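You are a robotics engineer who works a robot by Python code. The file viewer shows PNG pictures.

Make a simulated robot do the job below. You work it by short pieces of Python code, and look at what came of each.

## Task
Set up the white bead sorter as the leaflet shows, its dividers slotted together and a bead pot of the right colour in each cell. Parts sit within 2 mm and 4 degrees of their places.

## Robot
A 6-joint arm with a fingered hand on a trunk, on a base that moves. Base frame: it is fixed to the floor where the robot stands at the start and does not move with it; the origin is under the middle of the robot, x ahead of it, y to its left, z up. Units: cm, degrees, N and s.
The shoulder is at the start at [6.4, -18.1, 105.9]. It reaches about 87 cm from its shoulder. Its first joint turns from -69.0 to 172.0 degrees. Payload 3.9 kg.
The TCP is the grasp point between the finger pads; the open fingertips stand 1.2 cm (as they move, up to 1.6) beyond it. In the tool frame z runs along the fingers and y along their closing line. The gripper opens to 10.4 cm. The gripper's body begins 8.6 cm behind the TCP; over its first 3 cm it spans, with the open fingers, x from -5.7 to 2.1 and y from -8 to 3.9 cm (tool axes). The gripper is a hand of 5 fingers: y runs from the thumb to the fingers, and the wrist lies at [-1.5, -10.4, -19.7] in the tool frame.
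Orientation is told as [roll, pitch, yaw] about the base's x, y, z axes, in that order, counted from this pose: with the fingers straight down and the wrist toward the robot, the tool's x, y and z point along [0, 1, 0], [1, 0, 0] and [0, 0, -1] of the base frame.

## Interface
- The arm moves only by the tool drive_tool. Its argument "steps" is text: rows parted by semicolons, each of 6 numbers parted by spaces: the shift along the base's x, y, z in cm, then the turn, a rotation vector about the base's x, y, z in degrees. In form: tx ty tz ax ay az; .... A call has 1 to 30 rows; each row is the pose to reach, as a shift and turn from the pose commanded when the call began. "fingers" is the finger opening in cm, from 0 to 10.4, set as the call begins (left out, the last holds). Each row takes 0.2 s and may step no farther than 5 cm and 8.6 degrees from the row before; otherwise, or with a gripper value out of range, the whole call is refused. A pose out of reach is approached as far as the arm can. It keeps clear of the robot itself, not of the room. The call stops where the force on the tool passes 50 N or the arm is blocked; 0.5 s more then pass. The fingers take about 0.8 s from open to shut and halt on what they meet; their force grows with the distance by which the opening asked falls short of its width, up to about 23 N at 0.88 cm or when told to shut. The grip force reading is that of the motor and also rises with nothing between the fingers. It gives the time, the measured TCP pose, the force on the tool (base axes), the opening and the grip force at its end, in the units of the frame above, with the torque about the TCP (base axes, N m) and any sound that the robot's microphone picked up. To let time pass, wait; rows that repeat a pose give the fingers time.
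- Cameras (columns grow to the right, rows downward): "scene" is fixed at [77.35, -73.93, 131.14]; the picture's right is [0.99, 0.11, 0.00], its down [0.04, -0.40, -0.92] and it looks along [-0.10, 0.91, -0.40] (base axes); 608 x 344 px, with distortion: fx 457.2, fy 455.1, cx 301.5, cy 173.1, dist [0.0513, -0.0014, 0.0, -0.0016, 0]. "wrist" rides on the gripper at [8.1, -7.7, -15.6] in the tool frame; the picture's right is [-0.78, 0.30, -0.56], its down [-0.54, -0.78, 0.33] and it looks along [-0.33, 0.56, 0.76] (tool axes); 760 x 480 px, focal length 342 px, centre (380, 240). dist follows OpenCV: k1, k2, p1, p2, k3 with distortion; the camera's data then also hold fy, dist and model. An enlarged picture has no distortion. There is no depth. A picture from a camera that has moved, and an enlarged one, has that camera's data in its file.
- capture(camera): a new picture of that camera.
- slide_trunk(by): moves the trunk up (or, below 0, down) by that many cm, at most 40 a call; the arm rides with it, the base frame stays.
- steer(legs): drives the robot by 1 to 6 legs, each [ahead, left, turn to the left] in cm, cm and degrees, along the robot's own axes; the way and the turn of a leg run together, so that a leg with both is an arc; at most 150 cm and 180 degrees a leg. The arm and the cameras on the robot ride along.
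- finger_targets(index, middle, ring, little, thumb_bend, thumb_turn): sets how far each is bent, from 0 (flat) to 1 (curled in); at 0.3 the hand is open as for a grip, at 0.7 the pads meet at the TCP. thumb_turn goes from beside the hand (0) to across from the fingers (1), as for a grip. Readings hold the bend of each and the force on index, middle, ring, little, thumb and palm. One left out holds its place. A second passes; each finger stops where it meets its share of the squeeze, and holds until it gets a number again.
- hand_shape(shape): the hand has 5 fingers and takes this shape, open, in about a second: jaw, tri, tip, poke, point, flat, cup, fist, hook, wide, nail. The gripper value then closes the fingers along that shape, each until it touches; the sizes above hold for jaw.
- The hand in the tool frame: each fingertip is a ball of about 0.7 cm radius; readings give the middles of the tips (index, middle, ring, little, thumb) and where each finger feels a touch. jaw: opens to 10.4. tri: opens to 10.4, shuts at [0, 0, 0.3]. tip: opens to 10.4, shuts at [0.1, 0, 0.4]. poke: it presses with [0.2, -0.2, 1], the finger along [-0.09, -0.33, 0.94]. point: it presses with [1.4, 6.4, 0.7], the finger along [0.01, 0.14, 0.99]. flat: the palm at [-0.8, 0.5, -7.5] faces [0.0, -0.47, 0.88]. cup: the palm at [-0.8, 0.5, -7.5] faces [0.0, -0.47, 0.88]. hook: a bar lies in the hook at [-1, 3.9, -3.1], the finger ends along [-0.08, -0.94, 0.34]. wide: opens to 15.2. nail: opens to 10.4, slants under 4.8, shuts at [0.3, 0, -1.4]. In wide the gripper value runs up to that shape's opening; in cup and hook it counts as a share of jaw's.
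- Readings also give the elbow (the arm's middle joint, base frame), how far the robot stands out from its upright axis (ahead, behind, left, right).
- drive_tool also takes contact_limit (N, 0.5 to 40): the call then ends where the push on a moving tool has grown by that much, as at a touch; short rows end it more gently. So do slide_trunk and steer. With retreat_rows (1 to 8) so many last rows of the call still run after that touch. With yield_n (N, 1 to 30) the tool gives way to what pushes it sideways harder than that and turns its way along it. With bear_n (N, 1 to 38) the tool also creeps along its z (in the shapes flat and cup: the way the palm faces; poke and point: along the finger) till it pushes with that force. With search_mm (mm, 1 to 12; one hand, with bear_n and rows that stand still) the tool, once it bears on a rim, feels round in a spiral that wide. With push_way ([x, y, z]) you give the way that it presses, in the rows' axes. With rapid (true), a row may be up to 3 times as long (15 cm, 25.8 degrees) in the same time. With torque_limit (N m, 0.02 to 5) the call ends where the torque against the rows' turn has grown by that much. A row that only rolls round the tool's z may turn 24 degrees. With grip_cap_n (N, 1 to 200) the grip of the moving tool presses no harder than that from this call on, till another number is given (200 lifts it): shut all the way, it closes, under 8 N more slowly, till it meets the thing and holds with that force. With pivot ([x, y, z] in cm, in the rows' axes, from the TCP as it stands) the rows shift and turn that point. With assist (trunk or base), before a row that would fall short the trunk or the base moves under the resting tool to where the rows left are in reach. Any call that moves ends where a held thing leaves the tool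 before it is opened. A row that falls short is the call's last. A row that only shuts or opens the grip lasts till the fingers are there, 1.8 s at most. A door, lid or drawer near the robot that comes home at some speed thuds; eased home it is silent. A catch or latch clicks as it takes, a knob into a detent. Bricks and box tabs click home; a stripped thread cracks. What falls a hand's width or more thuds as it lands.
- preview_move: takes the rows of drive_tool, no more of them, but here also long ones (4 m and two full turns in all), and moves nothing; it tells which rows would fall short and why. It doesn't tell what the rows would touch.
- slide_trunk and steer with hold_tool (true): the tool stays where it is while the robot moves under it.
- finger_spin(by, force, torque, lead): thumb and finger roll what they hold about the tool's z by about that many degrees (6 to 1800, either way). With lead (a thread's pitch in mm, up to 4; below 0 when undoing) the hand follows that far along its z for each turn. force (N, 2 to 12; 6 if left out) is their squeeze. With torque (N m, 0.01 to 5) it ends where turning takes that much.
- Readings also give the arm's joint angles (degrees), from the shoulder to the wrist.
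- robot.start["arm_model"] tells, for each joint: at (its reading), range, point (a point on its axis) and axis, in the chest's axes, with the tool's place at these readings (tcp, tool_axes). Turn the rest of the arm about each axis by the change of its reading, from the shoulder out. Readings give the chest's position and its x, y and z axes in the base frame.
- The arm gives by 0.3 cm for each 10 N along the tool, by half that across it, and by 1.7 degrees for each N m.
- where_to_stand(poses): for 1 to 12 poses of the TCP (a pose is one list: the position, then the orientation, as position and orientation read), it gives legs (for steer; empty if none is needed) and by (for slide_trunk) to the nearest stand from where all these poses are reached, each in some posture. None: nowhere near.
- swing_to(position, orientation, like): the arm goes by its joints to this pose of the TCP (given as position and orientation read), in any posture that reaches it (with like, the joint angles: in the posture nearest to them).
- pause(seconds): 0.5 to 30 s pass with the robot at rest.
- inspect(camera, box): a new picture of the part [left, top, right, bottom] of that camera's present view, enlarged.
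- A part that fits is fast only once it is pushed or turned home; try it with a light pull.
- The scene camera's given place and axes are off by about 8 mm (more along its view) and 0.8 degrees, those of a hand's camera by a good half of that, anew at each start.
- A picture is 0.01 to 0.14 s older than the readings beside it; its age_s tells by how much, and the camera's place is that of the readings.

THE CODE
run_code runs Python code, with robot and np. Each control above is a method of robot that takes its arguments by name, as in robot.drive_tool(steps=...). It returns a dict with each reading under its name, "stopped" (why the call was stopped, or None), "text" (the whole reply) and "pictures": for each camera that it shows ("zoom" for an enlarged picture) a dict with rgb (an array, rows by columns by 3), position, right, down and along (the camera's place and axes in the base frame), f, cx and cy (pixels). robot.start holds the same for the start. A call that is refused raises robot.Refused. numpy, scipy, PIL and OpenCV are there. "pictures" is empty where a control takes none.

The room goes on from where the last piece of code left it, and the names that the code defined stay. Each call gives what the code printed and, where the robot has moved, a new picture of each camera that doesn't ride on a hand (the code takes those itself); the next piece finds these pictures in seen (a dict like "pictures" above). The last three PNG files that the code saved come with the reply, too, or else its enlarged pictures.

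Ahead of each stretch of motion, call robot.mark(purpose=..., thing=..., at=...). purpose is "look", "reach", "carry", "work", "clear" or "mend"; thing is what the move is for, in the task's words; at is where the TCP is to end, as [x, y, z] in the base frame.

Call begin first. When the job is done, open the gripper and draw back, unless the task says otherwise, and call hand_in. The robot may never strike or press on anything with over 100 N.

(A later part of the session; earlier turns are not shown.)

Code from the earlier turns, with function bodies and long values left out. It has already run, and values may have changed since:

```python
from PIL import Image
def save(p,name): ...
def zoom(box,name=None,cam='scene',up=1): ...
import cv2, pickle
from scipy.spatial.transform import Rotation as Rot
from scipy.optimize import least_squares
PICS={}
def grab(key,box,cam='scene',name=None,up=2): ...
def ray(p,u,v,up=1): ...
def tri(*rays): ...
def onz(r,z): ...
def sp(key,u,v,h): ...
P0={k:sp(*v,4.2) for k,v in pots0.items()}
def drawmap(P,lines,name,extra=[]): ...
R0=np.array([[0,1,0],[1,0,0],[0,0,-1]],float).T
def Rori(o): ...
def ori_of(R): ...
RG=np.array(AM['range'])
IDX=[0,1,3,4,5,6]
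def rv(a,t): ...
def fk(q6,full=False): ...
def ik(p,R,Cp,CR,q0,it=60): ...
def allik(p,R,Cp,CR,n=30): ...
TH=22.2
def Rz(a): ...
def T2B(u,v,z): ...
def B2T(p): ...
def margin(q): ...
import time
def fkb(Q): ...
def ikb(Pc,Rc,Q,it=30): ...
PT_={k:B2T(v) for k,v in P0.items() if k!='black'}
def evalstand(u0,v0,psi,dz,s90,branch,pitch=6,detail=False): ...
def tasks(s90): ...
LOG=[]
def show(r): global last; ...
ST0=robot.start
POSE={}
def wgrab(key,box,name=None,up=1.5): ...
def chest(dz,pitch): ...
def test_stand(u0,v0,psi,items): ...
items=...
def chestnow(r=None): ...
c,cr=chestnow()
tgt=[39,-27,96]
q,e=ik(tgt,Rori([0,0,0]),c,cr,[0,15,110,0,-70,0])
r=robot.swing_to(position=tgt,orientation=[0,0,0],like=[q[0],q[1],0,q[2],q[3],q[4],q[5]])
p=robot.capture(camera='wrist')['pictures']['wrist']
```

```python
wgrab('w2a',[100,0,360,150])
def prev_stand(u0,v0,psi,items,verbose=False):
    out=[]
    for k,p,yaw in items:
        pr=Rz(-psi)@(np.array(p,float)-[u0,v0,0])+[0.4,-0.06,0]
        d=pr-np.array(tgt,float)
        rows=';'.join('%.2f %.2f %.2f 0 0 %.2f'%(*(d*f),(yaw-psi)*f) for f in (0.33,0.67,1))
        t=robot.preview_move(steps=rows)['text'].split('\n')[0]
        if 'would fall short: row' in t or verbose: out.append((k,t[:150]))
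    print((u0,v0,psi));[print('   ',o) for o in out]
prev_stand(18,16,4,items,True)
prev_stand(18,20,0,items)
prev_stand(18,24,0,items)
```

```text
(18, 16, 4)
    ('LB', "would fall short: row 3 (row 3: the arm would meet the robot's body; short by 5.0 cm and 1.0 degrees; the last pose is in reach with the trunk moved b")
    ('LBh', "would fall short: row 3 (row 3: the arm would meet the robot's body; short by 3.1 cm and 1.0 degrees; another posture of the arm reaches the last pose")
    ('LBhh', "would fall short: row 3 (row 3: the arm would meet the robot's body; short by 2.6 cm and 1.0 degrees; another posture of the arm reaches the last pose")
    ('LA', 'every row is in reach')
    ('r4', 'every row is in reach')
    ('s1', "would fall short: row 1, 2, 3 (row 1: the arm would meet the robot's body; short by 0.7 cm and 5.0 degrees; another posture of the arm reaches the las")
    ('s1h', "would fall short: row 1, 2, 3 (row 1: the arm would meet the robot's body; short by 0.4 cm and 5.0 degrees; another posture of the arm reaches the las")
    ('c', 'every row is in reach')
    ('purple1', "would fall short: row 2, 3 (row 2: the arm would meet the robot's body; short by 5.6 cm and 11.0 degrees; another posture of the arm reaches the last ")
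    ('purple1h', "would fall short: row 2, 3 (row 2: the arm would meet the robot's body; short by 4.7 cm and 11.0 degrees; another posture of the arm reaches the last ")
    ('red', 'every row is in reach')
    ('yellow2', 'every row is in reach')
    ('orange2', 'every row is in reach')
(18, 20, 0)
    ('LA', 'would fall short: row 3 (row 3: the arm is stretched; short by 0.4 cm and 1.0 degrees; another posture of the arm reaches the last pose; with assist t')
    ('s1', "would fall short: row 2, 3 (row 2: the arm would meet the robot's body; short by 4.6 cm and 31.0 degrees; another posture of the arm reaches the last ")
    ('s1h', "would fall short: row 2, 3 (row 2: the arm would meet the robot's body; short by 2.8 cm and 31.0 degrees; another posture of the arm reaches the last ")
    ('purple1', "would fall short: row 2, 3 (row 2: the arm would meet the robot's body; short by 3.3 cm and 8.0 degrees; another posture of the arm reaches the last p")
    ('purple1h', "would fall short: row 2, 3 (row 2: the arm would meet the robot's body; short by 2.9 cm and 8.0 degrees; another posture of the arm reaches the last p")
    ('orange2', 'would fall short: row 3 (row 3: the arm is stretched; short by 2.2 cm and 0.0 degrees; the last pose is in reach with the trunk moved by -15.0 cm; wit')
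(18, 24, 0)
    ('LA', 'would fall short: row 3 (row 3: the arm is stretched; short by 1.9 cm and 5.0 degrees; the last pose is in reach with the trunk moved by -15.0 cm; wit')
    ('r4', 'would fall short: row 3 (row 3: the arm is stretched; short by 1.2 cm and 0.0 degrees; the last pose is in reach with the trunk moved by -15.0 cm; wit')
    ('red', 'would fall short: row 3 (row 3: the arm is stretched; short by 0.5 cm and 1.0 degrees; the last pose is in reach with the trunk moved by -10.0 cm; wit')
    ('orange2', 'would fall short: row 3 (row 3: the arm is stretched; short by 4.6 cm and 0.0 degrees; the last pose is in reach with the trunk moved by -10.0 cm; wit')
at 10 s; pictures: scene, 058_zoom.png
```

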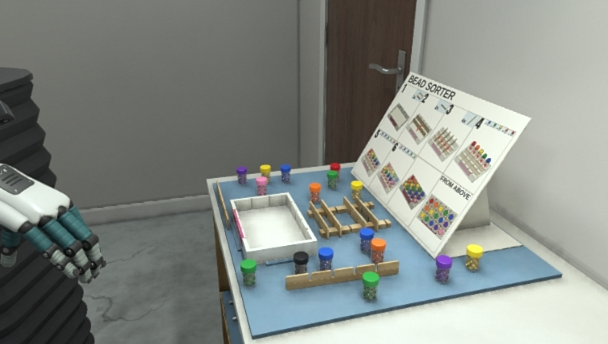

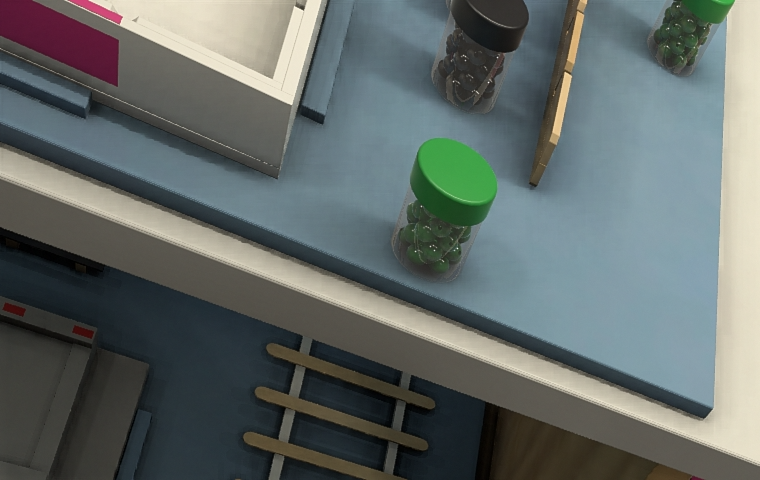

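```python
c,cr=chestnow();rs=np.random.RandomState(1);D=[]
t=time.time()
for k in range(150):
    pr=np.array([rs.uniform(30,62),rs.uniform(-32,-5),rs.uniform(83,92)]);yaw=rs.choice([-60,-30,0,30,45,60,90])
    q,e=ik(pr,Rori([0,0,yaw]),c,cr,[10,15,100,yaw*.5,-60,-yaw*.7])
    if e>0.05 or q[1]>14: continue
    el=fk(q,True)[2][2]
    d=pr-np.array(tgt,float)
    rows='%.2f %.2f %.2f 0 0 %.2f;'%(d[0],-10,d[2],0)+'%.2f %.2f %.2f 0 0 %.2f;'%(d[0],-10,d[2],yaw)+'%.2f %.2f %.2f 0 0 %.2f'%(*d,yaw)
    tx=robot.preview_move(steps=rows)['text'].split('\n')[0]
    D.append((el[0],el[1],q[1],yaw,'body' in tx,tx.startswith('every')))
D=np.array(D,float);D=D[np.argsort(D[:,0])];print(time.time()-t);print(D)
```

```text
21.96713924407959
[[ -5.57  -5.53 -21.94   0.     1.     0.  ]
 [ -4.11 -13.77  -7.18 -30.     1.     0.  ]
 [ -1.87 -23.74  10.15  60.     0.     1.  ]
 [ -1.24 -15.65  -3.91 -30.     1.     0.  ]
 [ -0.81 -12.95  -8.62 -60.     1.     0.  ]
 [  0.33 -19.54   2.82  30.     0.     1.  ]
 [  0.51 -13.    -8.53 -60.     1.     0.  ]
 [  0.87 -15.9   -3.49 -60.     1.     0.  ]
 [  1.07 -19.62   2.95  30.     0.     1.  ]
 [  1.58  -6.99 -19.26  30.     1.     0.  ]
 [  2.85 -22.34   7.68 -30.     0.     1.  ]
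 [  3.26 -24.23  11.    30.     0.     1.  ]
 [  3.53 -20.99   5.33   0.     0.     1.  ]
 [  4.43 -15.99  -3.34  30.     1.     0.  ]
 [  5.25  -9.96 -13.91  45.     1.     0.  ]
 [  5.72 -15.87  -3.55  90.     1.     0.  ]
 [  6.47 -17.76  -0.27  45.     1.     0.  ]
 [  6.61 -19.56   2.85  60.     0.     1.  ]
 [  6.93  -7.78 -17.83  30.     1.     0.  ]
 [  7.51 -12.6   -9.24  30.     1.     0.  ]
 [  8.24 -12.86  -8.79   0.     1.     0.  ]
 [  8.97  -9.72 -14.33  30.     1.     0.  ]
 [  9.79  -5.61 -21.81   0.     1.     0.  ]
 [  9.89 -23.08   8.98   0.     0.     1.  ]
 [ 10.28 -23.55   9.81   0.     0.     1.  ]
 [ 10.46 -15.81  -3.66  30.     0.     1.  ]
 [ 10.57 -22.87   8.61   0.     0.     1.  ]
 [ 10.91 -24.03  10.64  60.     0.     1.  ]
 [ 11.52 -18.18   0.45  30.     0.     1.  ]
 [ 11.62 -17.2   -1.24  90.     0.     1.  ]
 [ 11.69 -12.   -10.3    0.     1.     0.  ]
 [ 11.88 -20.48   4.45   0.     0.     1.  ]
 [ 12.03 -22.1    7.26  45.     0.     1.  ]
 [ 12.16  -5.7  -21.65  30.     1.     0.  ]
 [ 12.16  -9.95 -13.93   0.     1.     0.  ]
 [ 12.65 -14.83  -5.35  45.     0.     1.  ]
 [ 12.95 -14.18  -6.48 -60.     0.     1.  ]
 [ 13.14 -16.47  -2.51  90.     0.     1.  ]
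 [ 13.34  -5.31 -22.38 -60.     1.     0.  ]
 [ 13.71 -12.71  -9.04  90.     0.     1.  ]
 [ 14.57 -11.16 -11.77  45.     1.     0.  ]
 [ 14.67  -5.21 -22.55 -30.     1.     0.  ]
 [ 14.84 -13.43  -7.79  90.     0.     1.  ]
 [ 14.89  -5.57 -21.89 -30.     1.     0.  ]
 [ 15.   -15.54  -4.12  90.     0.     1.  ]
 [ 15.6  -17.07  -1.47 -30.     0.     1.  ]
 [ 16.43  -7.88 -17.65 -30.     1.     0.  ]
 [ 16.44 -23.     8.85  60.     0.     1.  ]
 [ 16.56 -12.15 -10.02  90.     1.     0.  ]
 [ 16.86  -7.65 -18.06 -60.     1.     0.  ]
 [ 16.95 -18.7    1.36  90.     0.     1.  ]
 [ 17.1   -5.18 -22.61 -30.     1.     0.  ]
 [ 17.29  -9.67 -14.41  30.     1.     0.  ]
 [ 17.33 -12.5   -9.41 -30.     0.     1.  ]
 [ 17.5  -20.44   4.37   0.     0.     1.  ]
 [ 18.1  -24.07  10.72  60.     0.     1.  ]
 [ 18.19 -21.82   6.78  45.     0.     1.  ]
 [ 18.27 -18.88   1.67 -30.     0.     1.  ]
 [ 18.29  -8.27 -16.94   0.     1.     0.  ]
 [ 18.88  -8.66 -16.24 -60.     1.     0.  ]
 [ 18.95 -12.47  -9.46 -30.     0.     1.  ]
 [ 19.55 -14.15  -6.54  90.     0.     1.  ]
 [ 19.57 -20.45   4.4  -30.     0.     1.  ]
 [ 19.68 -13.8   -7.13   0.     0.     1.  ]
 [ 19.73 -18.79   1.52  90.     0.     1.  ]
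 [ 19.84 -11.95 -10.38  60.     0.     1.  ]
 [ 20.36 -10.07 -13.69 -60.     1.     0.  ]
 [ 20.37 -15.24  -4.63   0.     0.     1.  ]
 [ 20.77 -24.29  11.11   0.     0.     1.  ]
 [ 20.85 -23.07   8.96  60.     0.     1.  ]
 [ 21.16  -7.95 -17.51   0.     1.     0.  ]
 [ 21.38 -22.46   7.91   0.     0.     1.  ]
 [ 21.78 -16.47  -2.5  -60.     0.     1.  ]
 [ 21.97 -12.68  -9.09  90.     0.     1.  ]
 [ 22.3  -20.72   4.88  90.     0.     1.  ]
 [ 22.71 -18.46   0.96  60.     0.     1.  ]
 [ 22.72 -17.11  -1.38 -30.     0.     1.  ]
 [ 23.24 -24.07  10.74  90.     0.     1.  ]
 [ 23.47 -16.13  -3.07 -30.     0.     1.  ]
 [ 24.33 -19.51   2.78  45.     0.     1.  ]
 [ 24.6  -22.65   8.24  30.     0.     1.  ]
 [ 25.92 -20.94   5.26  90.     0.     1.  ]
 [ 25.98 -12.04 -10.2  -60.     0.     1.  ]
 [ 26.46 -23.91  10.47  30.     0.     1.  ]
 [ 26.54 -24.15  10.88  60.     0.     1.  ]
 [ 26.71 -25.67  13.59  60.     0.     1.  ]
 [ 26.8  -17.16  -1.28  90.     0.     0.  ]
 [ 27.57 -22.99   8.85  60.     0.     0.  ]
 [ 27.93 -13.88  -6.98  60.     0.     0.  ]
 [ 28.74 -23.39   9.56  60.     0.     0.  ]
 [ 30.15 -25.8   13.83  90.     0.     0.  ]
 [ 30.19 -19.42   2.65  60.     0.     0.  ]]
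at 10 s; pictures: scene
```

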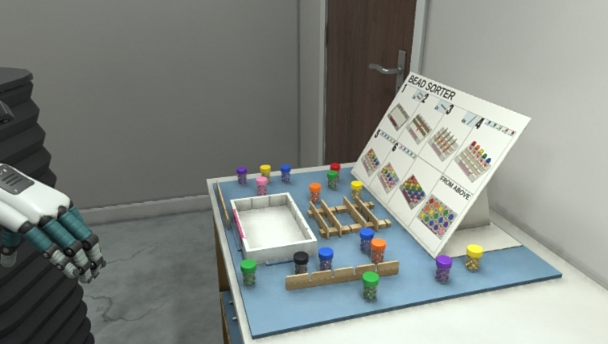

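```python
def chest(dz,pitch=None):
    f=1-dz/27
    return np.array([-3.4+5.75*f,-0.3,106.7+dz*1.02]),Rot.from_euler('y',12*f,degrees=True).as_matrix()
def margins(Q):
    m=np.minimum(Q-RG[IDX,0],RG[IDX,1]-Q).min(1);m=np.minimum(m,(Q[:,2]-30)*0.7)
    ex=fkb(Q)[2][:,2,0]-3
    lim=np.interp(ex,[7,13],[2,-8]);m=np.minimum(m,(Q[:,1]-lim)*1.5)
    return np.minimum(m,np.abs(Q[:,4])-12)
def evalT(T,u0,v0,psi,dz,detail=False):
    c,cr=chest(dz);c=Rz(psi)@c+[u0,v0,0];cr=Rz(psi)@cr
    Ps=[];Rs=[];Qs=[];own=[]
    for n,(k,p,ys) in enumerate(T):
        for y in ys:
            Ps.append(cr.T@(np.array(p)-c));Rs.append(cr.T@Rz(y)@R0);yy=y-psi
            Qs.append([15,25,90,yy*.6+15,-60,-yy*.8]);own.append(n)
    Q,e=ikb(np.array(Ps),np.array(Rs),np.array(Qs,float),20)
    m=margins(Q);m[e>0.1]=-20-e[e>0.1]
    own=np.array(own);best=np.array([m[own==n].max() for n in range(len(T))])
    if detail:
        for n,t in enumerate(T): print(t[0],t[1],t[2],m[own==n].round(0),Q[own==n][m[own==n].argmax()].round(0))
    return best
def Tdiv(sa,ss): return [('LB',(51.9,-3.8,83.5),[0]),('LBh',(52.5,-4.5,89),[0]),('L1',(58,-17,90),[0]),('L2',(62,-17,83.8),[0]),('LA',(68.7,-36.6,83.5),sa),('r1',(70.6,-17,83.5),[0]),('r4',(81.4,-17,83.5),[0]),
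     ('s1',(60,-11,83.8),ss),('s4',(60,-23,83.8),ss),('s1h',(60,-11,88),ss)]
Tcell=[('c',(u,v,z),[45,-45]) for u in (56,64) for v in (-9,-25) for z in (88,)]
Tpot=[(k,(round(v[0],1),round(v[1],1),85),[-30,0,25,50,75]) for k,v in PT_.items()]
TT=Tdiv([90,-90],[90,-90])+Tcell+Tpot;names=[t[0] for t in TT]
RES={}
t=time.time()
for u0 in (12,15,18,20):
  for psi in (-10,0,10,20,30,40):
    for v0 in range(20-psi-12,20-psi+17,4):
      for dz in (17,22,27): RES[(u0,v0,psi,dz)]=evalT(TT,u0,v0,psi,dz)
print(time.time()-t)
L=sorted(RES,key=lambda k:-np.minimum(RES[k],5).clip(-5).sum())
for k in L[:15]: print(k,[(n,int(m)) for n,m in zip(names,RES[k]) if m<5])
```

```text
23.41910743713379
(12, 12, 20, 27) [('purple2', -28), ('yellow3', -34)]
(18, 18, 10, 27) [('purple2', -28), ('yellow3', -33)]
(20, 18, 10, 27) [('purple2', -26), ('yellow3', -31)]
(15, 20, 0, 17) [('LB', 2), ('purple1', 4), ('purple2', -28), ('yellow3', -33)]
(15, 12, 20, 27) [('LB', 1), ('purple2', -26), ('yellow3', -31)]
(20, 24, 0, 22) [('green2', -2), ('purple2', -29), ('yellow3', -33)]
(18, 20, 0, 22) [('LB', 1), ('purple1', 0), ('purple2', -28), ('yellow3', -32)]
(15, 18, 10, 22) [('L1', -21), ('purple2', -28), ('yellow3', -32)]
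(15, 16, 20, 27) [('L1', -22), ('purple2', -28), ('yellow3', -33)]
(20, 22, 10, 27) [('L1', -21), ('green2', 2), ('purple2', -28), ('yellow3', -33)]
(18, 24, 0, 17) [('LBh', 1), ('L1', -23), ('purple2', -28), ('yellow3', -32)]
(20, 20, 0, 22) [('LB', 1), ('purple1', -5), ('purple2', -26), ('yellow3', -31)]
(18, -8, 40, 27) [('LB', -22), ('LBh', -25), ('s4', 4), ('purple1', -13), ('yellow1', 1)]
(12, 14, 10, 22) [('LB', -3), ('LBh', 0), ('purple2', -28), ('yellow3', -33)]
(12, -8, 40, 27) [('LB', -26), ('LBh', -27), ('purple1', 1), ('yellow3', -24)]
at 10 s; pictures: none, as the robot has not moved
```

```python
b=evalT(TT,19,18,10,27,True)
items=[('LB',(51.9,-3.8,83.5),0),('LBh',(51.9,-3.8,91),0),('LA',(68.7,-36.6,83.5),-90),('r4',(81.4,-17,83.5),0),('s1',(60,-11,83.8),90),('s4',(60,-23,83.8),90),('s1h',(60,-11,90),90),('c',(56,-9,91),45),('purple1',(58.4,8.6,85),75),('purple1h',(58.4,8.6,91),75),('red',(81.9,4.2,85),45),('yellow2',(83,-7.6,85),10),('orange2',(77,-32.5,85),0)]
prev_stand(19,18,10,items)
```

```text
LB (51.9, -3.8, 83.5) [0] [8.] [-29.   7. 121.  -3. -56.  17.]
LBh (52.5, -4.5, 89) [0] [14.] [-28.  12. 130.  -0. -66.  19.]
L1 (58, -17, 90) [0] [26.] [-37.  59. 118.  16. -43.  53.]
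L2 (62, -17, 83.8) [0] [36.] [-18.  37. 103.  21. -48.  24.]
LA (68.7, -36.6, 83.5) [90, -90] [-31.  12.] [ 23.  31.  47.  -9. -72.  90.]
r1 (70.6, -17, 83.5) [0] [40.] [  1.  30.  87.  24. -52.  11.]
r4 (81.4, -17, 83.5) [0] [17.] [ 28.  23.  55.  23. -48.  -4.]
s1 (60, -11, 83.8) [90, -90] [29.  2.] [  3.  39.  88.  75. -86. -82.]
s4 (60, -23, 83.8) [90, -90] [26. 21.] [   9.   47.   67.   84.  -89. -100.]
s1h (60, -11, 88) [90, -90] [29.  2.] [  1.  44.  96.  80. -86. -76.]
c (56, -9, 88) [45, -45] [25.  4.] [-28.  52. 119.  55. -46. -17.]
c (56, -25, 88) [45, -45] [ 9. 32.] [-32.  50. 112.   4. -66.  86.]
c (64, -9, 88) [45, -45] [38.  6.] [ -7.  40. 106.  56. -62. -28.]
c (64, -25, 88) [45, -45] [38. 45.] [-10.  38.  99.   4. -70.  67.]
purple1 (np.float64(58.4), np.float64(8.6), 85) [-30, 0, 25, 50, 75] [-23. -33. -18.  -3.   6.] [ -0.   6. 108.  39. -89. -58.]
yellow1 (np.float64(64.4), np.float64(8.0), 85) [-30, 0, 25, 50, 75] [-32. -23. -10.   2.  15.] [ 10.   8.  96.  41. -88. -60.]
blue1 (np.float64(69.3), np.float64(6.8), 85) [-30, 0, 25, 50, 75] [-20. -15.  -2.  14.  26.] [ 19.   9.  84.  43. -86. -63.]
pink (np.float64(61.9), np.float64(0.9), 85) [-30, 0, 25, 50, 75] [-18.  -4.  11.  24.  29.] [  3.  21. 101.  54. -84. -59.]
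red (np.float64(81.9), np.float64(4.2), 85) [-30, 0, 25, 50, 75] [  5.  12.  20.  15. -21.] [ 30.   5.  63.  17. -58. -21.]
green1 (np.float64(79.5), np.float64(-0.2), 85) [-30, 0, 25, 50, 75] [10. 19. 28. 22.  3.] [ 24.  10.  71.  22. -61. -21.]
orange1 (np.float64(73.2), np.float64(-6.1), 85) [-30, 0, 25, 50, 75] [14. 21. 34. 34. 24.] [ 17.  24.  79.  50. -71. -47.]
yellow2 (np.float64(83.0), np.float64(-7.6), 85) [-30, 0, 25, 50, 75] [ 16.  21.  17.  -6. -24.] [ 29.  13.  59.   9. -52.   4.]
blue2 (np.float64(76.5), np.float64(-28.4), 85) [-30, 0, 25, 50, 75] [ 22.  20.   6. -24. -26.] [ 19.  31.  61.  11. -51.  33.]
orange2 (np.float64(77.0), np.float64(-32.5), 85) [-30, 0, 25, 50, 75] [ 15.  10. -23. -27. -27.] [ 24.  34.  51.  15. -46.  27.]
blue3 (np.float64(66.8), np.float64(-32.7), 85) [-30, 0, 25, 50, 75] [ 36.  26.  25.   5. -25.] [ -7.  45.  81.  20. -48.  46.]
green2 (np.float64(71.4), np.float64(-41.7), 85) [-30, 0, 25, 50, 75] [ 13. -20. -27. -32. -36.] [ 18.  44.  48.  33. -41.  17.]
green3 (np.float64(52.9), np.float64(-32.7), 85) [-30, 0, 25, 50, 75] [  7. -21. -21.  32.  25.] [-32.  76.  75. 132. -44. -89.]
purple2 (np.float64(85.6), np.float64(-40.6), 85) [-30, 0, 25, 50, 75] [-28. -30. -34. -39. -44.] [ 57.  32.   2.  16. -26.   3.]
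yellow3 (np.float64(92.7), np.float64(-39.0), 85) [-30, 0, 25, 50, 75] [-32. -34. -38. -43. -48.] [ 61.  28.   2.  10. -25.   8.]
(19, 18, 10)
at 10 s; pictures: scene
```

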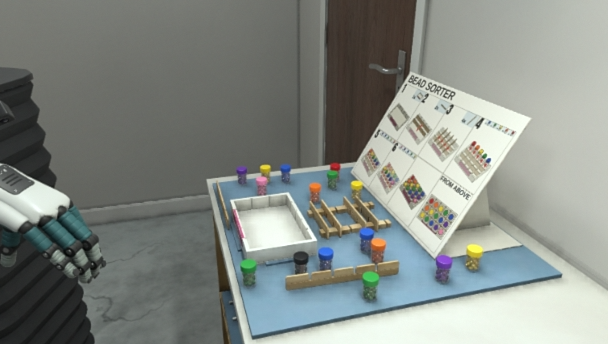

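```python
def smin(Q):
    a,Ra,pts,axs=fkb(Q);J=np.concatenate([np.cross(axs,a[:,None]-pts),20*axs],2)
    return np.linalg.svd(J,compute_uv=False)[:,-1]
def cond(u0,v0,psi,dz=27):
    c,cr=chest(dz);c=Rz(psi)@c+[u0,v0,0];cr=Rz(psi)@cr
    G=[((58,-17,84),0),((58,-17,89),0),((56,-25,85),45),((56,-25,90),45),((56,-17,85),45),((56,-17,90),45),((56,-25,88),-45),((60,-23,84),90),((60,-23,89),90),((52.9,-32.7,85),50),((62,-28,90),-45),((66.8,-32.7,88),25)]
    Q,e=ikb(np.array([cr.T@(np.array(p)-c) for p,y in G]),np.array([cr.T@Rz(y)@R0 for p,y in G]),np.array([[15,25,90,(y-psi)*.6+15,-60,-(y-psi)*.8] for p,y in G],float),30)
    s=smin(Q);s[e>0.1]=0
    b=evalT(TT,u0,v0,psi,dz)
    print((u0,v0,psi),s.round(1),[(n,int(m)) for n,m in zip(names[:-2],b) if m<8])
for a in [(19,18,10),(17,18,10),(15,16,12),(18,19,6),(19,21,3),(17,20,4),(16,18,8),(20,22,0),(14,14,15),(19,20,5)]: cond(*a)
```

```text
(19, 18, 10) [7.7 4.3 3.5 0.  4.4 0.  4.9 5.3 5.4 3.5 5.8 5. ] [('LB', 7), ('purple1', 6)]
(17, 18, 10) [8.2 5.4 4.7 0.9 5.2 1.3 5.8 4.8 5.3 4.1 6.7 5. ] [('LA', 4), ('purple1', 6), ('orange2', 7), ('green2', 5)]
(15, 16, 12) [8.5 6.1 4.7 1.  5.6 2.9 6.3 4.8 5.4 4.  7.  5.1] [('LB', 4), ('LA', 2), ('r4', 6), ('purple1', 5), ('orange2', 6), ('green2', 6)]
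(18, 19, 6) [8.4 6.5 5.7 3.1 6.2 4.2 6.7 4.5 5.4 4.6 7.7 5. ] [('LB', 6), ('LA', 0), ('r4', 7), ('purple1', 1), ('orange2', 4), ('green2', 0)]
(19, 21, 3) [8.2 6.8 5.9 4.2 6.7 4.9 7.1 3.7 5.  4.5 8.1 4.5] [('LA', -6), ('r4', 4), ('purple1', 1), ('orange2', -3), ('green2', -20)]
(17, 20, 4) [8.4 7.3 6.1 4.8 7.  5.6 7.6 3.1 4.8 4.6 8.5 4.3] [('LB', 6), ('LA', -20), ('r4', -6), ('purple1', 3), ('yellow2', 5), ('blue2', 6), ('orange2', -20), ('green2', -21)]
(16, 18, 8) [8.5 6.7 5.7 3.2 6.3 4.6 7.  4.2 5.2 4.6 7.8 4.9] [('LB', 5), ('LA', -4), ('r4', 2), ('purple1', 3), ('orange2', 0), ('green2', -7)]
(20, 22, 0) [8.3 7.2 6.2 5.  7.2 5.6 7.6 3.1 4.8 4.5 8.6 4.2] [('LA', -13), ('r4', 2), ('purple1', -1), ('orange2', -11), ('green2', -21)]
(14, 14, 15) [8.5 5.8 3.7 0.  5.3 1.3 6.  5.2 5.4 3.3 6.6 5.1] [('LB', 2), ('LA', 6), ('purple1', 5)]
(19, 20, 5) [8.2 6.2 5.7 3.  6.1 3.9 6.5 4.4 5.4 4.5 7.5 4.9] [('LA', 1), ('purple1', 2), ('orange2', 4), ('green2', -2)]
at 10 s; pictures: none, as the robot has not moved
```

```python
p=robot.capture(camera='wrist')['pictures']['wrist']
for uv in [(385,305),(220,287),(10,262)]: print([B2T(onz(ray(p,*uv),z)) for z in (0,8)])
for uv in [(335,160),(100,70)]: print('top',B2T(onz(ray(p,*uv),80.5)))
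```

```text
[array([  51.1 , -106.68,    0.  ]), array([  48.99, -101.12,    8.  ])]
[array([ 50.3, -45.5,   0. ]), array([ 48.25, -44.34,   8.  ])]
[array([50.21,  0.59,  0.  ]), array([48.16, -1.55,  8.  ])]
top [ 46.7  -44.04  80.5 ]
top [ 47.31 -21.42  80.5 ]
at 10 s; pictures: none, as the robot has not moved
```

```python
robot.mark(purpose='reach',thing='long divider',at=[float(x) for x in T2B(60.6,-2.3,96).round(1)])
r=robot.steer(legs=[[0,0,30.8],[20.7,15.8,0]]);print(r['text']);show(r)
print(B2T([*r['robot x, y, heading'][:2],0]))
p=robot.capture(camera='wrist')['pictures']['wrist'];save(p,'a.png')
```

```text
time_s: 13.6
position: [56.83, 20.74, 95.83]
orientation: [0.2, 0.0, 30.9]
ft_force: [0.5, -0.5, -0.1]
torque: [0.01, 0.02, -0.01]
gripper_width: 10.4
gripper_force: 0.1
shape: jaw
bend: [0.3, 0.3, 0.3, 0.3, 0.3, 0.97]
finger forces: [0.1, 0.0, 0.0, 0.1, 0.0, 0.0]
fingertips: [[0.64, 5.83, 0.29], [-1.01, 5.9, 0.43], [-2.83, 5.83, 0.05], [-4.29, 5.72, -1.92], [0.01, -5.9, 0.2]]
joint angles: [-5.9, 14.3, 0.0, 128.3, 10.5, -84.7, 8.8]
elbow: [23.7, 1.78, 102.01]
trunk travel left (down, up): [-44.5, 1.2]
robot x, y, heading: [9.56, 23.66, 30.9]
stands out: [46.4, 31.7, 28.4, 33.5]
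chest position: [7.12, 21.9, 134.19]
chest axes: [[0.8577, 0.5142, 0.0012], [-0.5142, 0.8577, 0.0039], [0.001, -0.0039, 1.0]]
stopped: None | t 13.6 pos [56.83, 20.74, 95.83] ori [0.2, 0.0, 30.9] T [60.45 -2.27 95.83] yawT 8.7
  F [0.5, -0.5, -0.1] tq [0.01, 0.02, -0.01] w 10.4 gf 0.1 ff [0.1, 0.0, 0.0, 0.1, 0.0, 0.0] q [-5.9, 14.3, 0.0, 128.3, 10.5, -84.7, 8.8]
[17.79 18.29  0.  ]
at 14 s; pictures: scene, a.png
```

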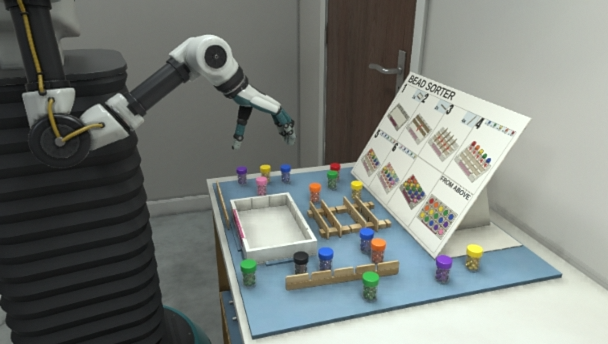

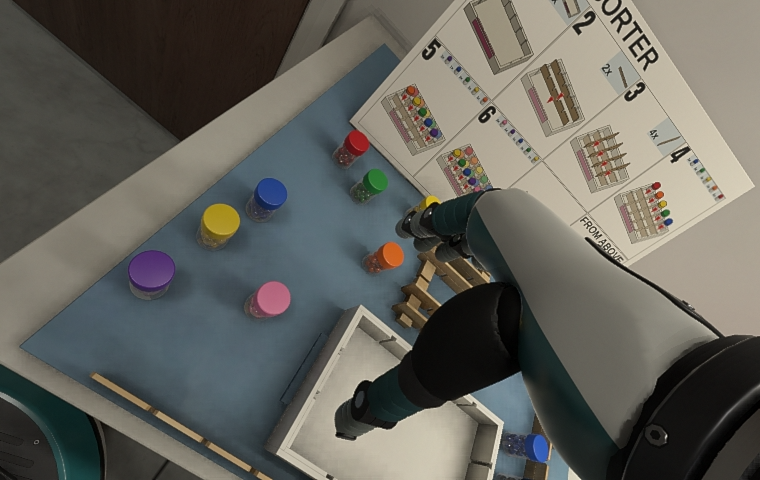

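```python
wgrab('w3a',[240,290,540,480],'a.png');wgrab('w3b',[10,170,310,400],'b.png');wgrab('w3c',[240,110,460,290],'c.png')
PICS['w3']=p;POSE['w3']=(last['position'],last['orientation'])
```

```text
at 14 s; pictures: a.png, b.png, c.png
```

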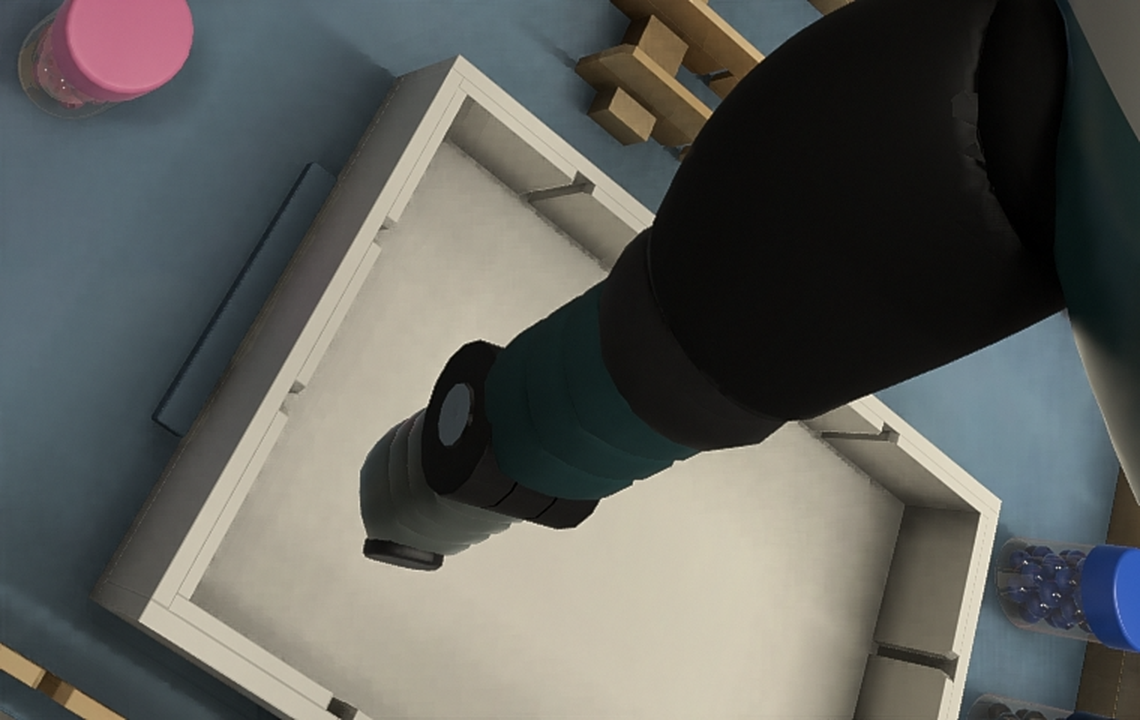

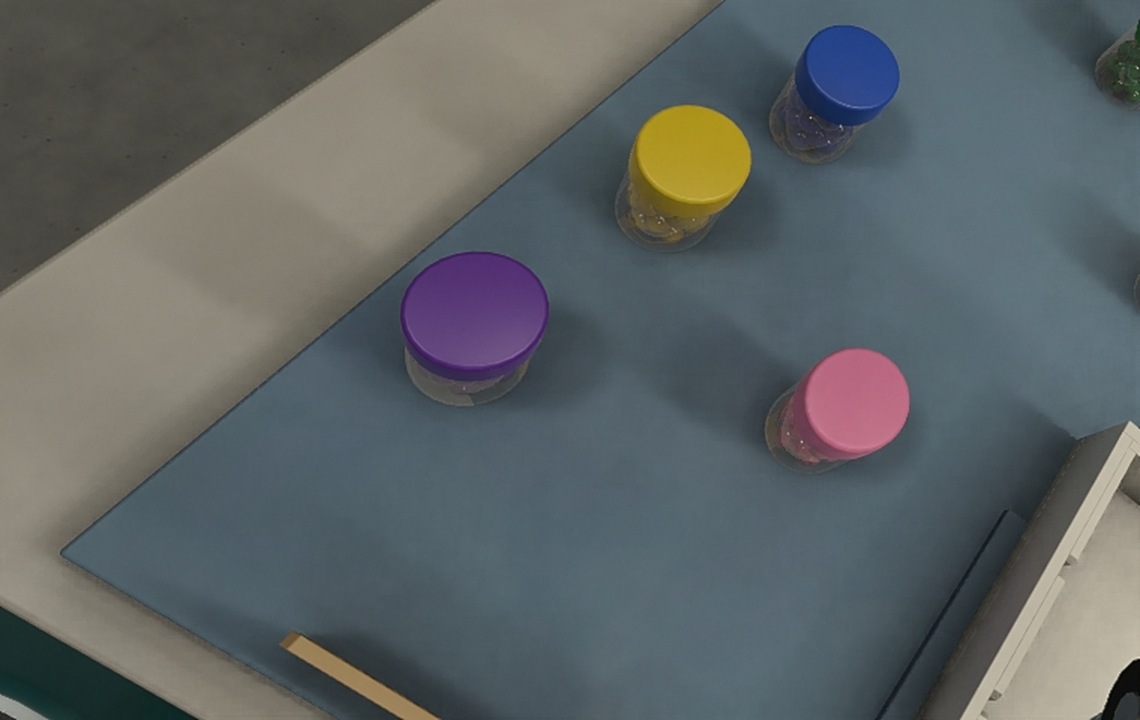

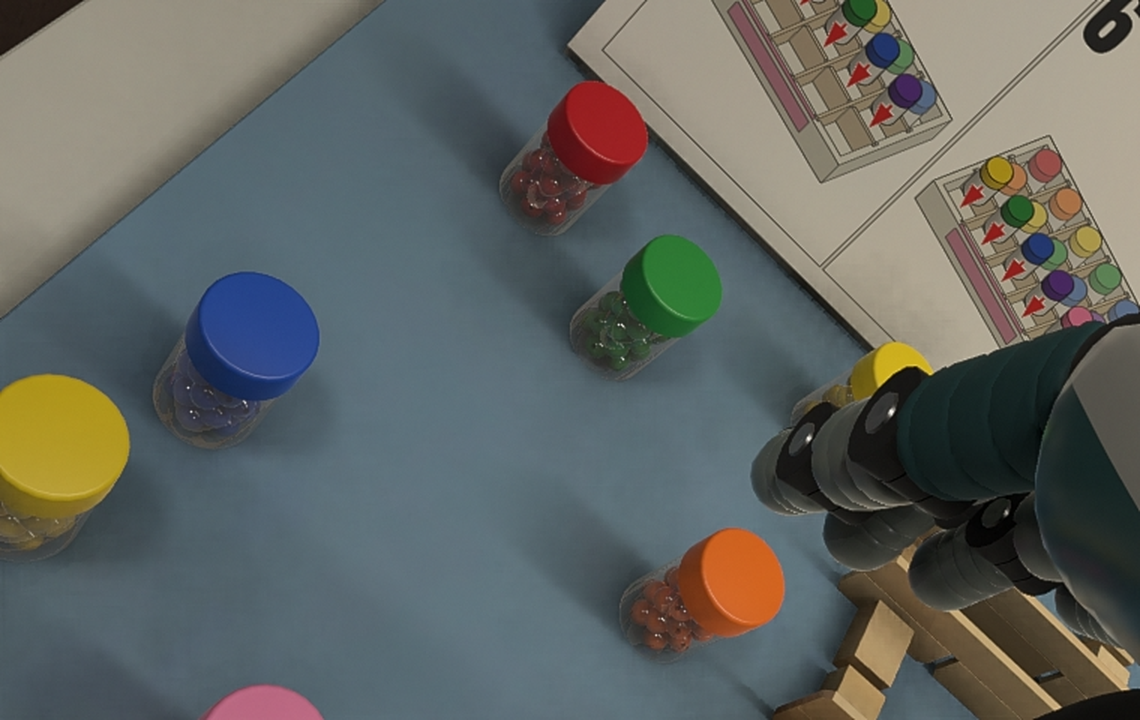

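```python
UP={k:(2 if k.startswith('s') else 1.5) for k in PICS};UP['w2a']=1;UP['w3']=1
OBS=[]
def ob(key,**kw):
    for n,(u,v) in kw.items(): OBS.append((key,n,(u+.5)/UP[key]-.5,(v+.5)/UP[key]-.5))
ob('s_tray',c00=(364,532),c10=(969,438),c11=(721,22),c01=(222,85),c10b=(967,563),black=(830,566),blue3=(1045,529),green3=(379,635))
ob('s_far',c11=(933,399),c01=(318,477),purple1=(439,143),yellow1=(689,126),blue1=(902,123),pink=(648,255),lbL=(178,267),mat01=(133,298))
ob('s_rack',red=(488,78),green1=(465,136),orange1=(333,234),blue2=(728,586),lf0=(606,133))
ob('s_near',orange2=(919,105),blue3=(464,184),black=(248,221),green2=(851,402),la0=(126,402),la1=(1086,266))
ob('s_rt',purple2=(467,317),yellow3=(744,214),lf1=(381,318))
ob('w0a',c00=(404,594),c10=(602,122),c00b=(421,689),c10b=(606,237),black=(831,355),blue3=(876,212))
ob('w0b',la0=(519,405),la1=(653,22),green2=(757,181),green3=(349,479),mat00=(738,710))
ob('w1a',c00=(457,555),c10=(582,214),c00b=(453,595),black=(733,352),blue3=(765,245),green3=(653,588),green2=(1060,217),orange2=(826,32),la1=(958,60))
ob('w1b',yellow3=(1032,362),purple2=(1044,486),blue2=(666,535),orange2=(791,561),lf1=(905,462),la1=(917,589))
ob('w2a',c00=(289,105),c00b=(278,178),green3=(457,171),mat00=(713,408))
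ob('w3a',c11=(459,55),c01=(139,622),c10=(1001,502))
ob('w3b',purple1=(475,311),yellow1=(693,154),blue1=(852,68),pink=(857,401),lbL=(295,640),mat01=(61,552))
ob('w3c',red=(605,123),green1=(679,279),orange1=(738,576),blue1=(259,324),lf0=(567,46))
def camR(p): return np.array([p['right'],p['down'],p['along']],float).T
def ortho(M):
    U,_,V=np.linalg.svd(M);return U@V
def grp(key): return 's' if key[0]=='s' else key.rstrip('abcdefgh')
CAL={'s':np.zeros(6),'w':np.zeros(6)};PN={}
def campose(p,kind,cal=None,pn=None):
    cal=CAL[kind] if cal is None else cal
    R=ortho(camR(p));o=np.array(p['position'],float)
    o=o+R@cal[:3];R=R@Rot.from_rotvec(np.radians(cal[3:6])).as_matrix()
    if pn is not None:
        piv=o+R@np.array([0,3.5,18.8]);Q=Rot.from_rotvec(np.radians(pn[3:])).as_matrix();o=piv+Q@(o-piv)+pn[:3];R=Q@R
    return o,R
def proj(p,oR,X):
    o,R=oR;x=(np.asarray(X,float)-o)@R
    return np.stack([p['cx']+p['f']*x[...,0]/x[...,2],p['cy']+p['f']*x[...,1]/x[...,2]],-1)
def bundle(verbose=True,sp_=0.04,sr_=0.08):
    global LM
    ns=sorted({o[1] for o in OBS});gs=sorted({grp(o[0]) for o in OBS}-{'s'})
    X0=[tri(*[ray(PICS[o[0]],o[2],o[3]) for o in OBS if o[1]==n])[0] for n in ns]
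    def un(x): return x[:6],x[6:12],dict(zip(gs,x[12:12+6*len(gs)].reshape(-1,6))),dict(zip(ns,x[12+6*len(gs):].reshape(-1,3)))
    def f(x):
        cs,cw,pn,X=un(x);ps={k:campose(PICS[k],k[0],cs if k[0]=='s' else cw,pn.get(grp(k))) for k in {o[0] for o in OBS}}
        r=[(proj(PICS[k],ps[k],X[n])-[u,v])/0.7 for k,n,u,v in OBS]
        r+=[cs/[.8,.8,1.2,.8,.8,.8],cw/[.45,.45,.45,.45,.45,.45]]+[v/([sp_]*3+[sr_]*3) for v in pn.values()]
        z=[X[n][2] for n in ns if n in P0];r.append((np.array(z)-np.mean(z))/0.02)
        z=[X[n][2] for n in ('c00','c01','c10','c11')];r.append((np.array(z)-np.mean(z))/0.02)
        return np.concatenate(r)
    s=least_squares(f,np.r_[np.zeros(12+6*len(gs)),np.ravel(X0)],loss='soft_l1')
    cs,cw,pn,LM=un(s.x);CAL['s']=cs;CAL['w']=cw;PN.update(pn)
    sd=np.sqrt(np.diag(np.linalg.inv(s.jac.T@s.jac)))
    print('scene',cs,sd[:6]);print('wrist',cw,sd[6:12]);print(pn)
    r=s.fun[:2*len(OBS)].reshape(-1,2)*0.7;print('rms',np.sqrt((r**2).mean()),[(o[:2],e) for o,e in zip(OBS,r) if np.abs(e).max()>1.5])
    if verbose:
        for n in ns: print(n,B2T(LM[n]))
bundle()
```

```text
scene [-0.67  0.56  0.33  0.02 -0.26 -0.1 ] [0.57 0.52 0.56 0.08 0.21 0.12]
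wrist [-0.03 -0.11 -0.45  0.27 -0.39 -0.6 ] [0.34 0.34 0.43 0.19 0.16 0.18]
{'w0': array([ 0.02, -0.01,  0.01,  0.01, -0.05, -0.04]), 'w1': array([-0.  , -0.01, -0.  , -0.14,  0.02,  0.02]), 'w2': array([-0.01,  0.03, -0.02,  0.01,  0.04,  0.07]), 'w3': array([-0.  , -0.  ,  0.01,  0.06,  0.02, -0.04])}
rms 0.43384826304919094 [(('w0b', 'la0'), array([ 0.07, -1.98])), (('w1b', 'lf1'), array([-0.23,  1.83])), (('w2a', 'c00'), array([1.62, 0.6 ]))]
black [ 61.25 -32.27  84.89]
blue1 [68.28  7.43 84.89]
blue2 [ 75.58 -27.88  84.89]
blue3 [ 65.87 -32.21  84.89]
c00 [ 52.49 -27.07  83.93]
c00b [ 52.42 -27.08  80.79]
c01 [52.36 -5.61 83.93]
c10 [ 65.92 -26.94  83.94]
c10b [ 65.89 -26.94  80.63]
c11 [65.76 -5.49 83.93]
green1 [78.46  0.53 84.88]
green2 [ 70.59 -41.14  84.88]
green3 [ 51.99 -32.19  84.89]
la0 [ 57.82 -35.58  83.44]
la1 [ 77.94 -36.44  83.42]
lbL [50.78  7.14 83.36]
lf0 [86.21  7.34 81.19]
lf1 [ 86.54 -34.76  81.07]
mat00 [ 50.19 -44.34  80.8 ]
mat01 [49.98 11.75 80.59]
orange1 [72.14 -5.37 84.88]
orange2 [ 76.16 -31.97  84.89]
pink [60.84  1.52 84.88]
purple1 [57.26  9.25 84.88]
purple2 [ 84.73 -40.03  84.89]
red [80.83  4.85 84.89]
yellow1 [63.24  8.6  84.89]
yellow3 [ 91.87 -38.39  84.89]
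at 14 s; pictures: none, as the robot has not moved
```

```python
r=robot.hand_shape(shape='tri');show(r);print(r['fingertips'],r['bend'])
def toolpose(r=None):
    r=r or last
    return np.array(r['position'],float),Rori(r['orientation'])
def overlay(p,kind,name,up=1.5,tips=True,polys=[],pts=[],pn=None,r=None):
    im=cv2.resize(np.asarray(p['rgb']).astype(np.uint8),None,fx=up,fy=up,interpolation=cv2.INTER_CUBIC)
    oR=campose(p,kind,pn=pn);f=lambda X:tuple(np.round(((proj(p,oR,X)+.5)*up-.5)*16).astype(int))
    if tips:
        t,R=toolpose(r)
        for q in (r or last)['fingertips']:
            X=t+R@np.array(q);d=X-oR[0];d/=np.linalg.norm(d);a=np.cross(d,[0,0,1]);a/=np.linalg.norm(a);b=np.cross(d,a)
            cv2.polylines(im,[np.array([f(X+0.7*(a*np.cos(w)+b*np.sin(w))) for w in np.linspace(0,6.283,40)],np.int32)],True,(255,0,0),1,cv2.LINE_AA,4)
    for L in polys: cv2.polylines(im,[np.array([f(X) for X in L],np.int32)],False,(0,255,0),1,cv2.LINE_AA,4)
    for X in pts: cv2.circle(im,f(X),40,(255,0,255),1,cv2.LINE_AA,4)
    Image.fromarray(im).save(name)
p=zoom([300,170,560,460],cam='wrist');overlay(p,'w','a.png')
p=zoom([215,95,315,165]);overlay(p,'s','b.png',2)
```

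```text
stopped: None | t 14.5 pos [56.85, 20.99, 96.09] ori [0.1, 0.1, 30.9] T [60.57 -2.05 96.09] yawT 8.7
  F [0.0, 0.6, 0.1] tq [-0.01, -0.04, 0.02] w 10.21 gf 0.0 ff [0.0, 0.1, 0.1, 0.0, 0.0, 0.0] q [-6.0, 14.2, 0.0, 128.4, 10.4, -84.7, 8.8]
[[0.87, 5.8, 0.3], [-0.9, 5.94, 0.41], [-2.49, -0.81, -4.95], [-3.66, -0.85, -5.82], [0.04, -5.95, 0.18]] [0.31, 0.3, 0.92, 0.93, 0.3, 0.97]
at 15 s; pictures: scene, a.png, b.png
```

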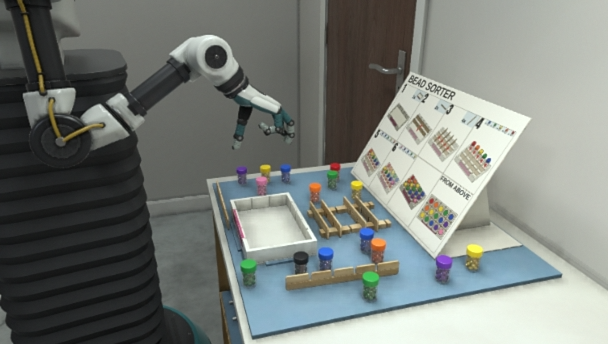

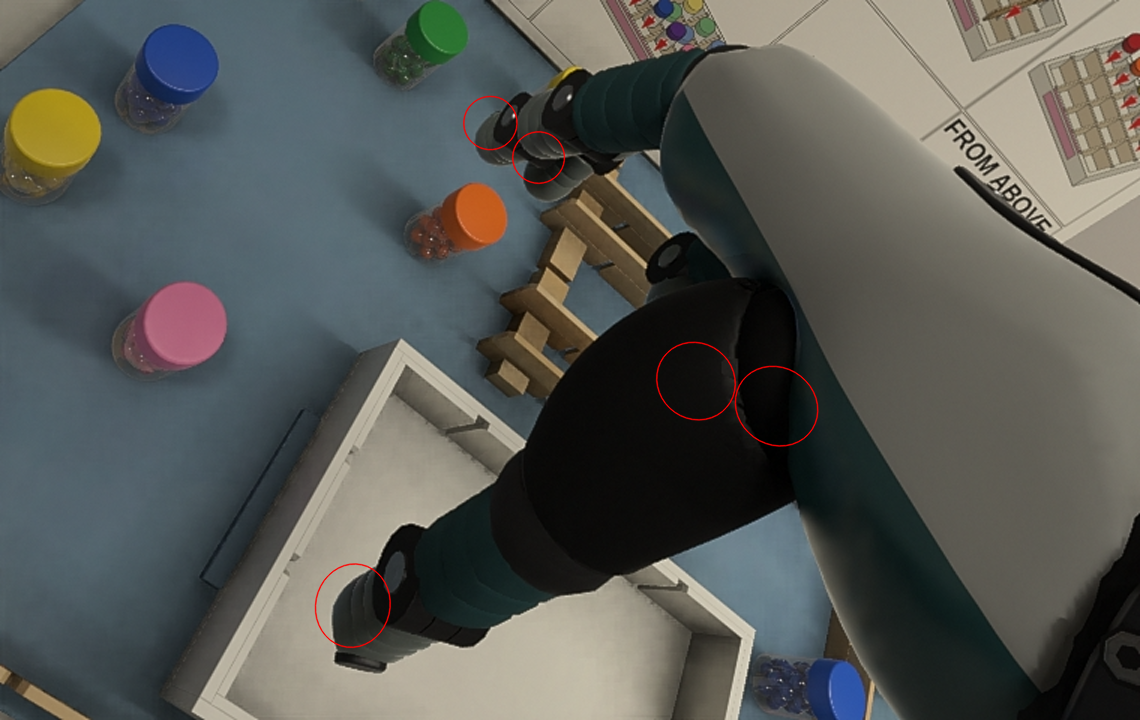

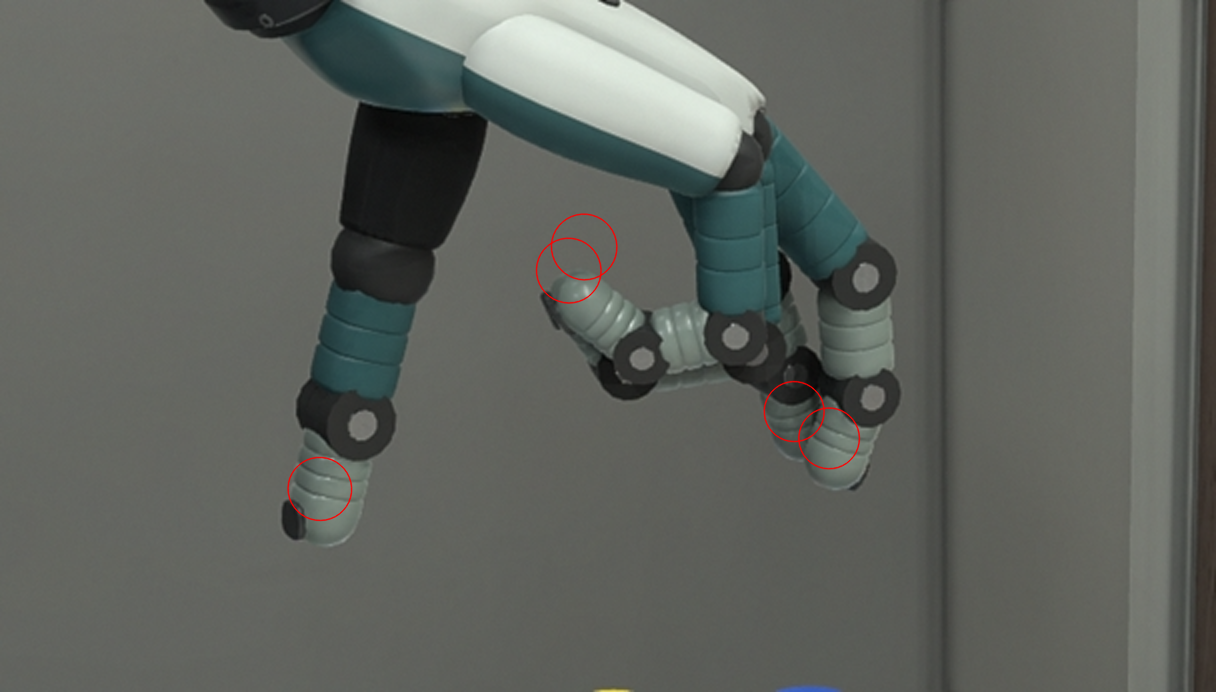

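```python
wgrab('w4a',[385,195,465,260],'a.png');wgrab('w4b',[320,385,400,450],'b.png');grab('s_hand4',[215,95,315,165],'scene','c.png',2)
wgrab('w4c',[240,290,540,480]);wgrab('w4d',[10,170,310,400])
print(PICS['w4a']['position'],PICS['w3a']['position'])
```

```text
[ 45.94  23.84 111.45] [ 45.83  23.77 111.53]
at 15 s; pictures: a.png, b.png, c.png
```

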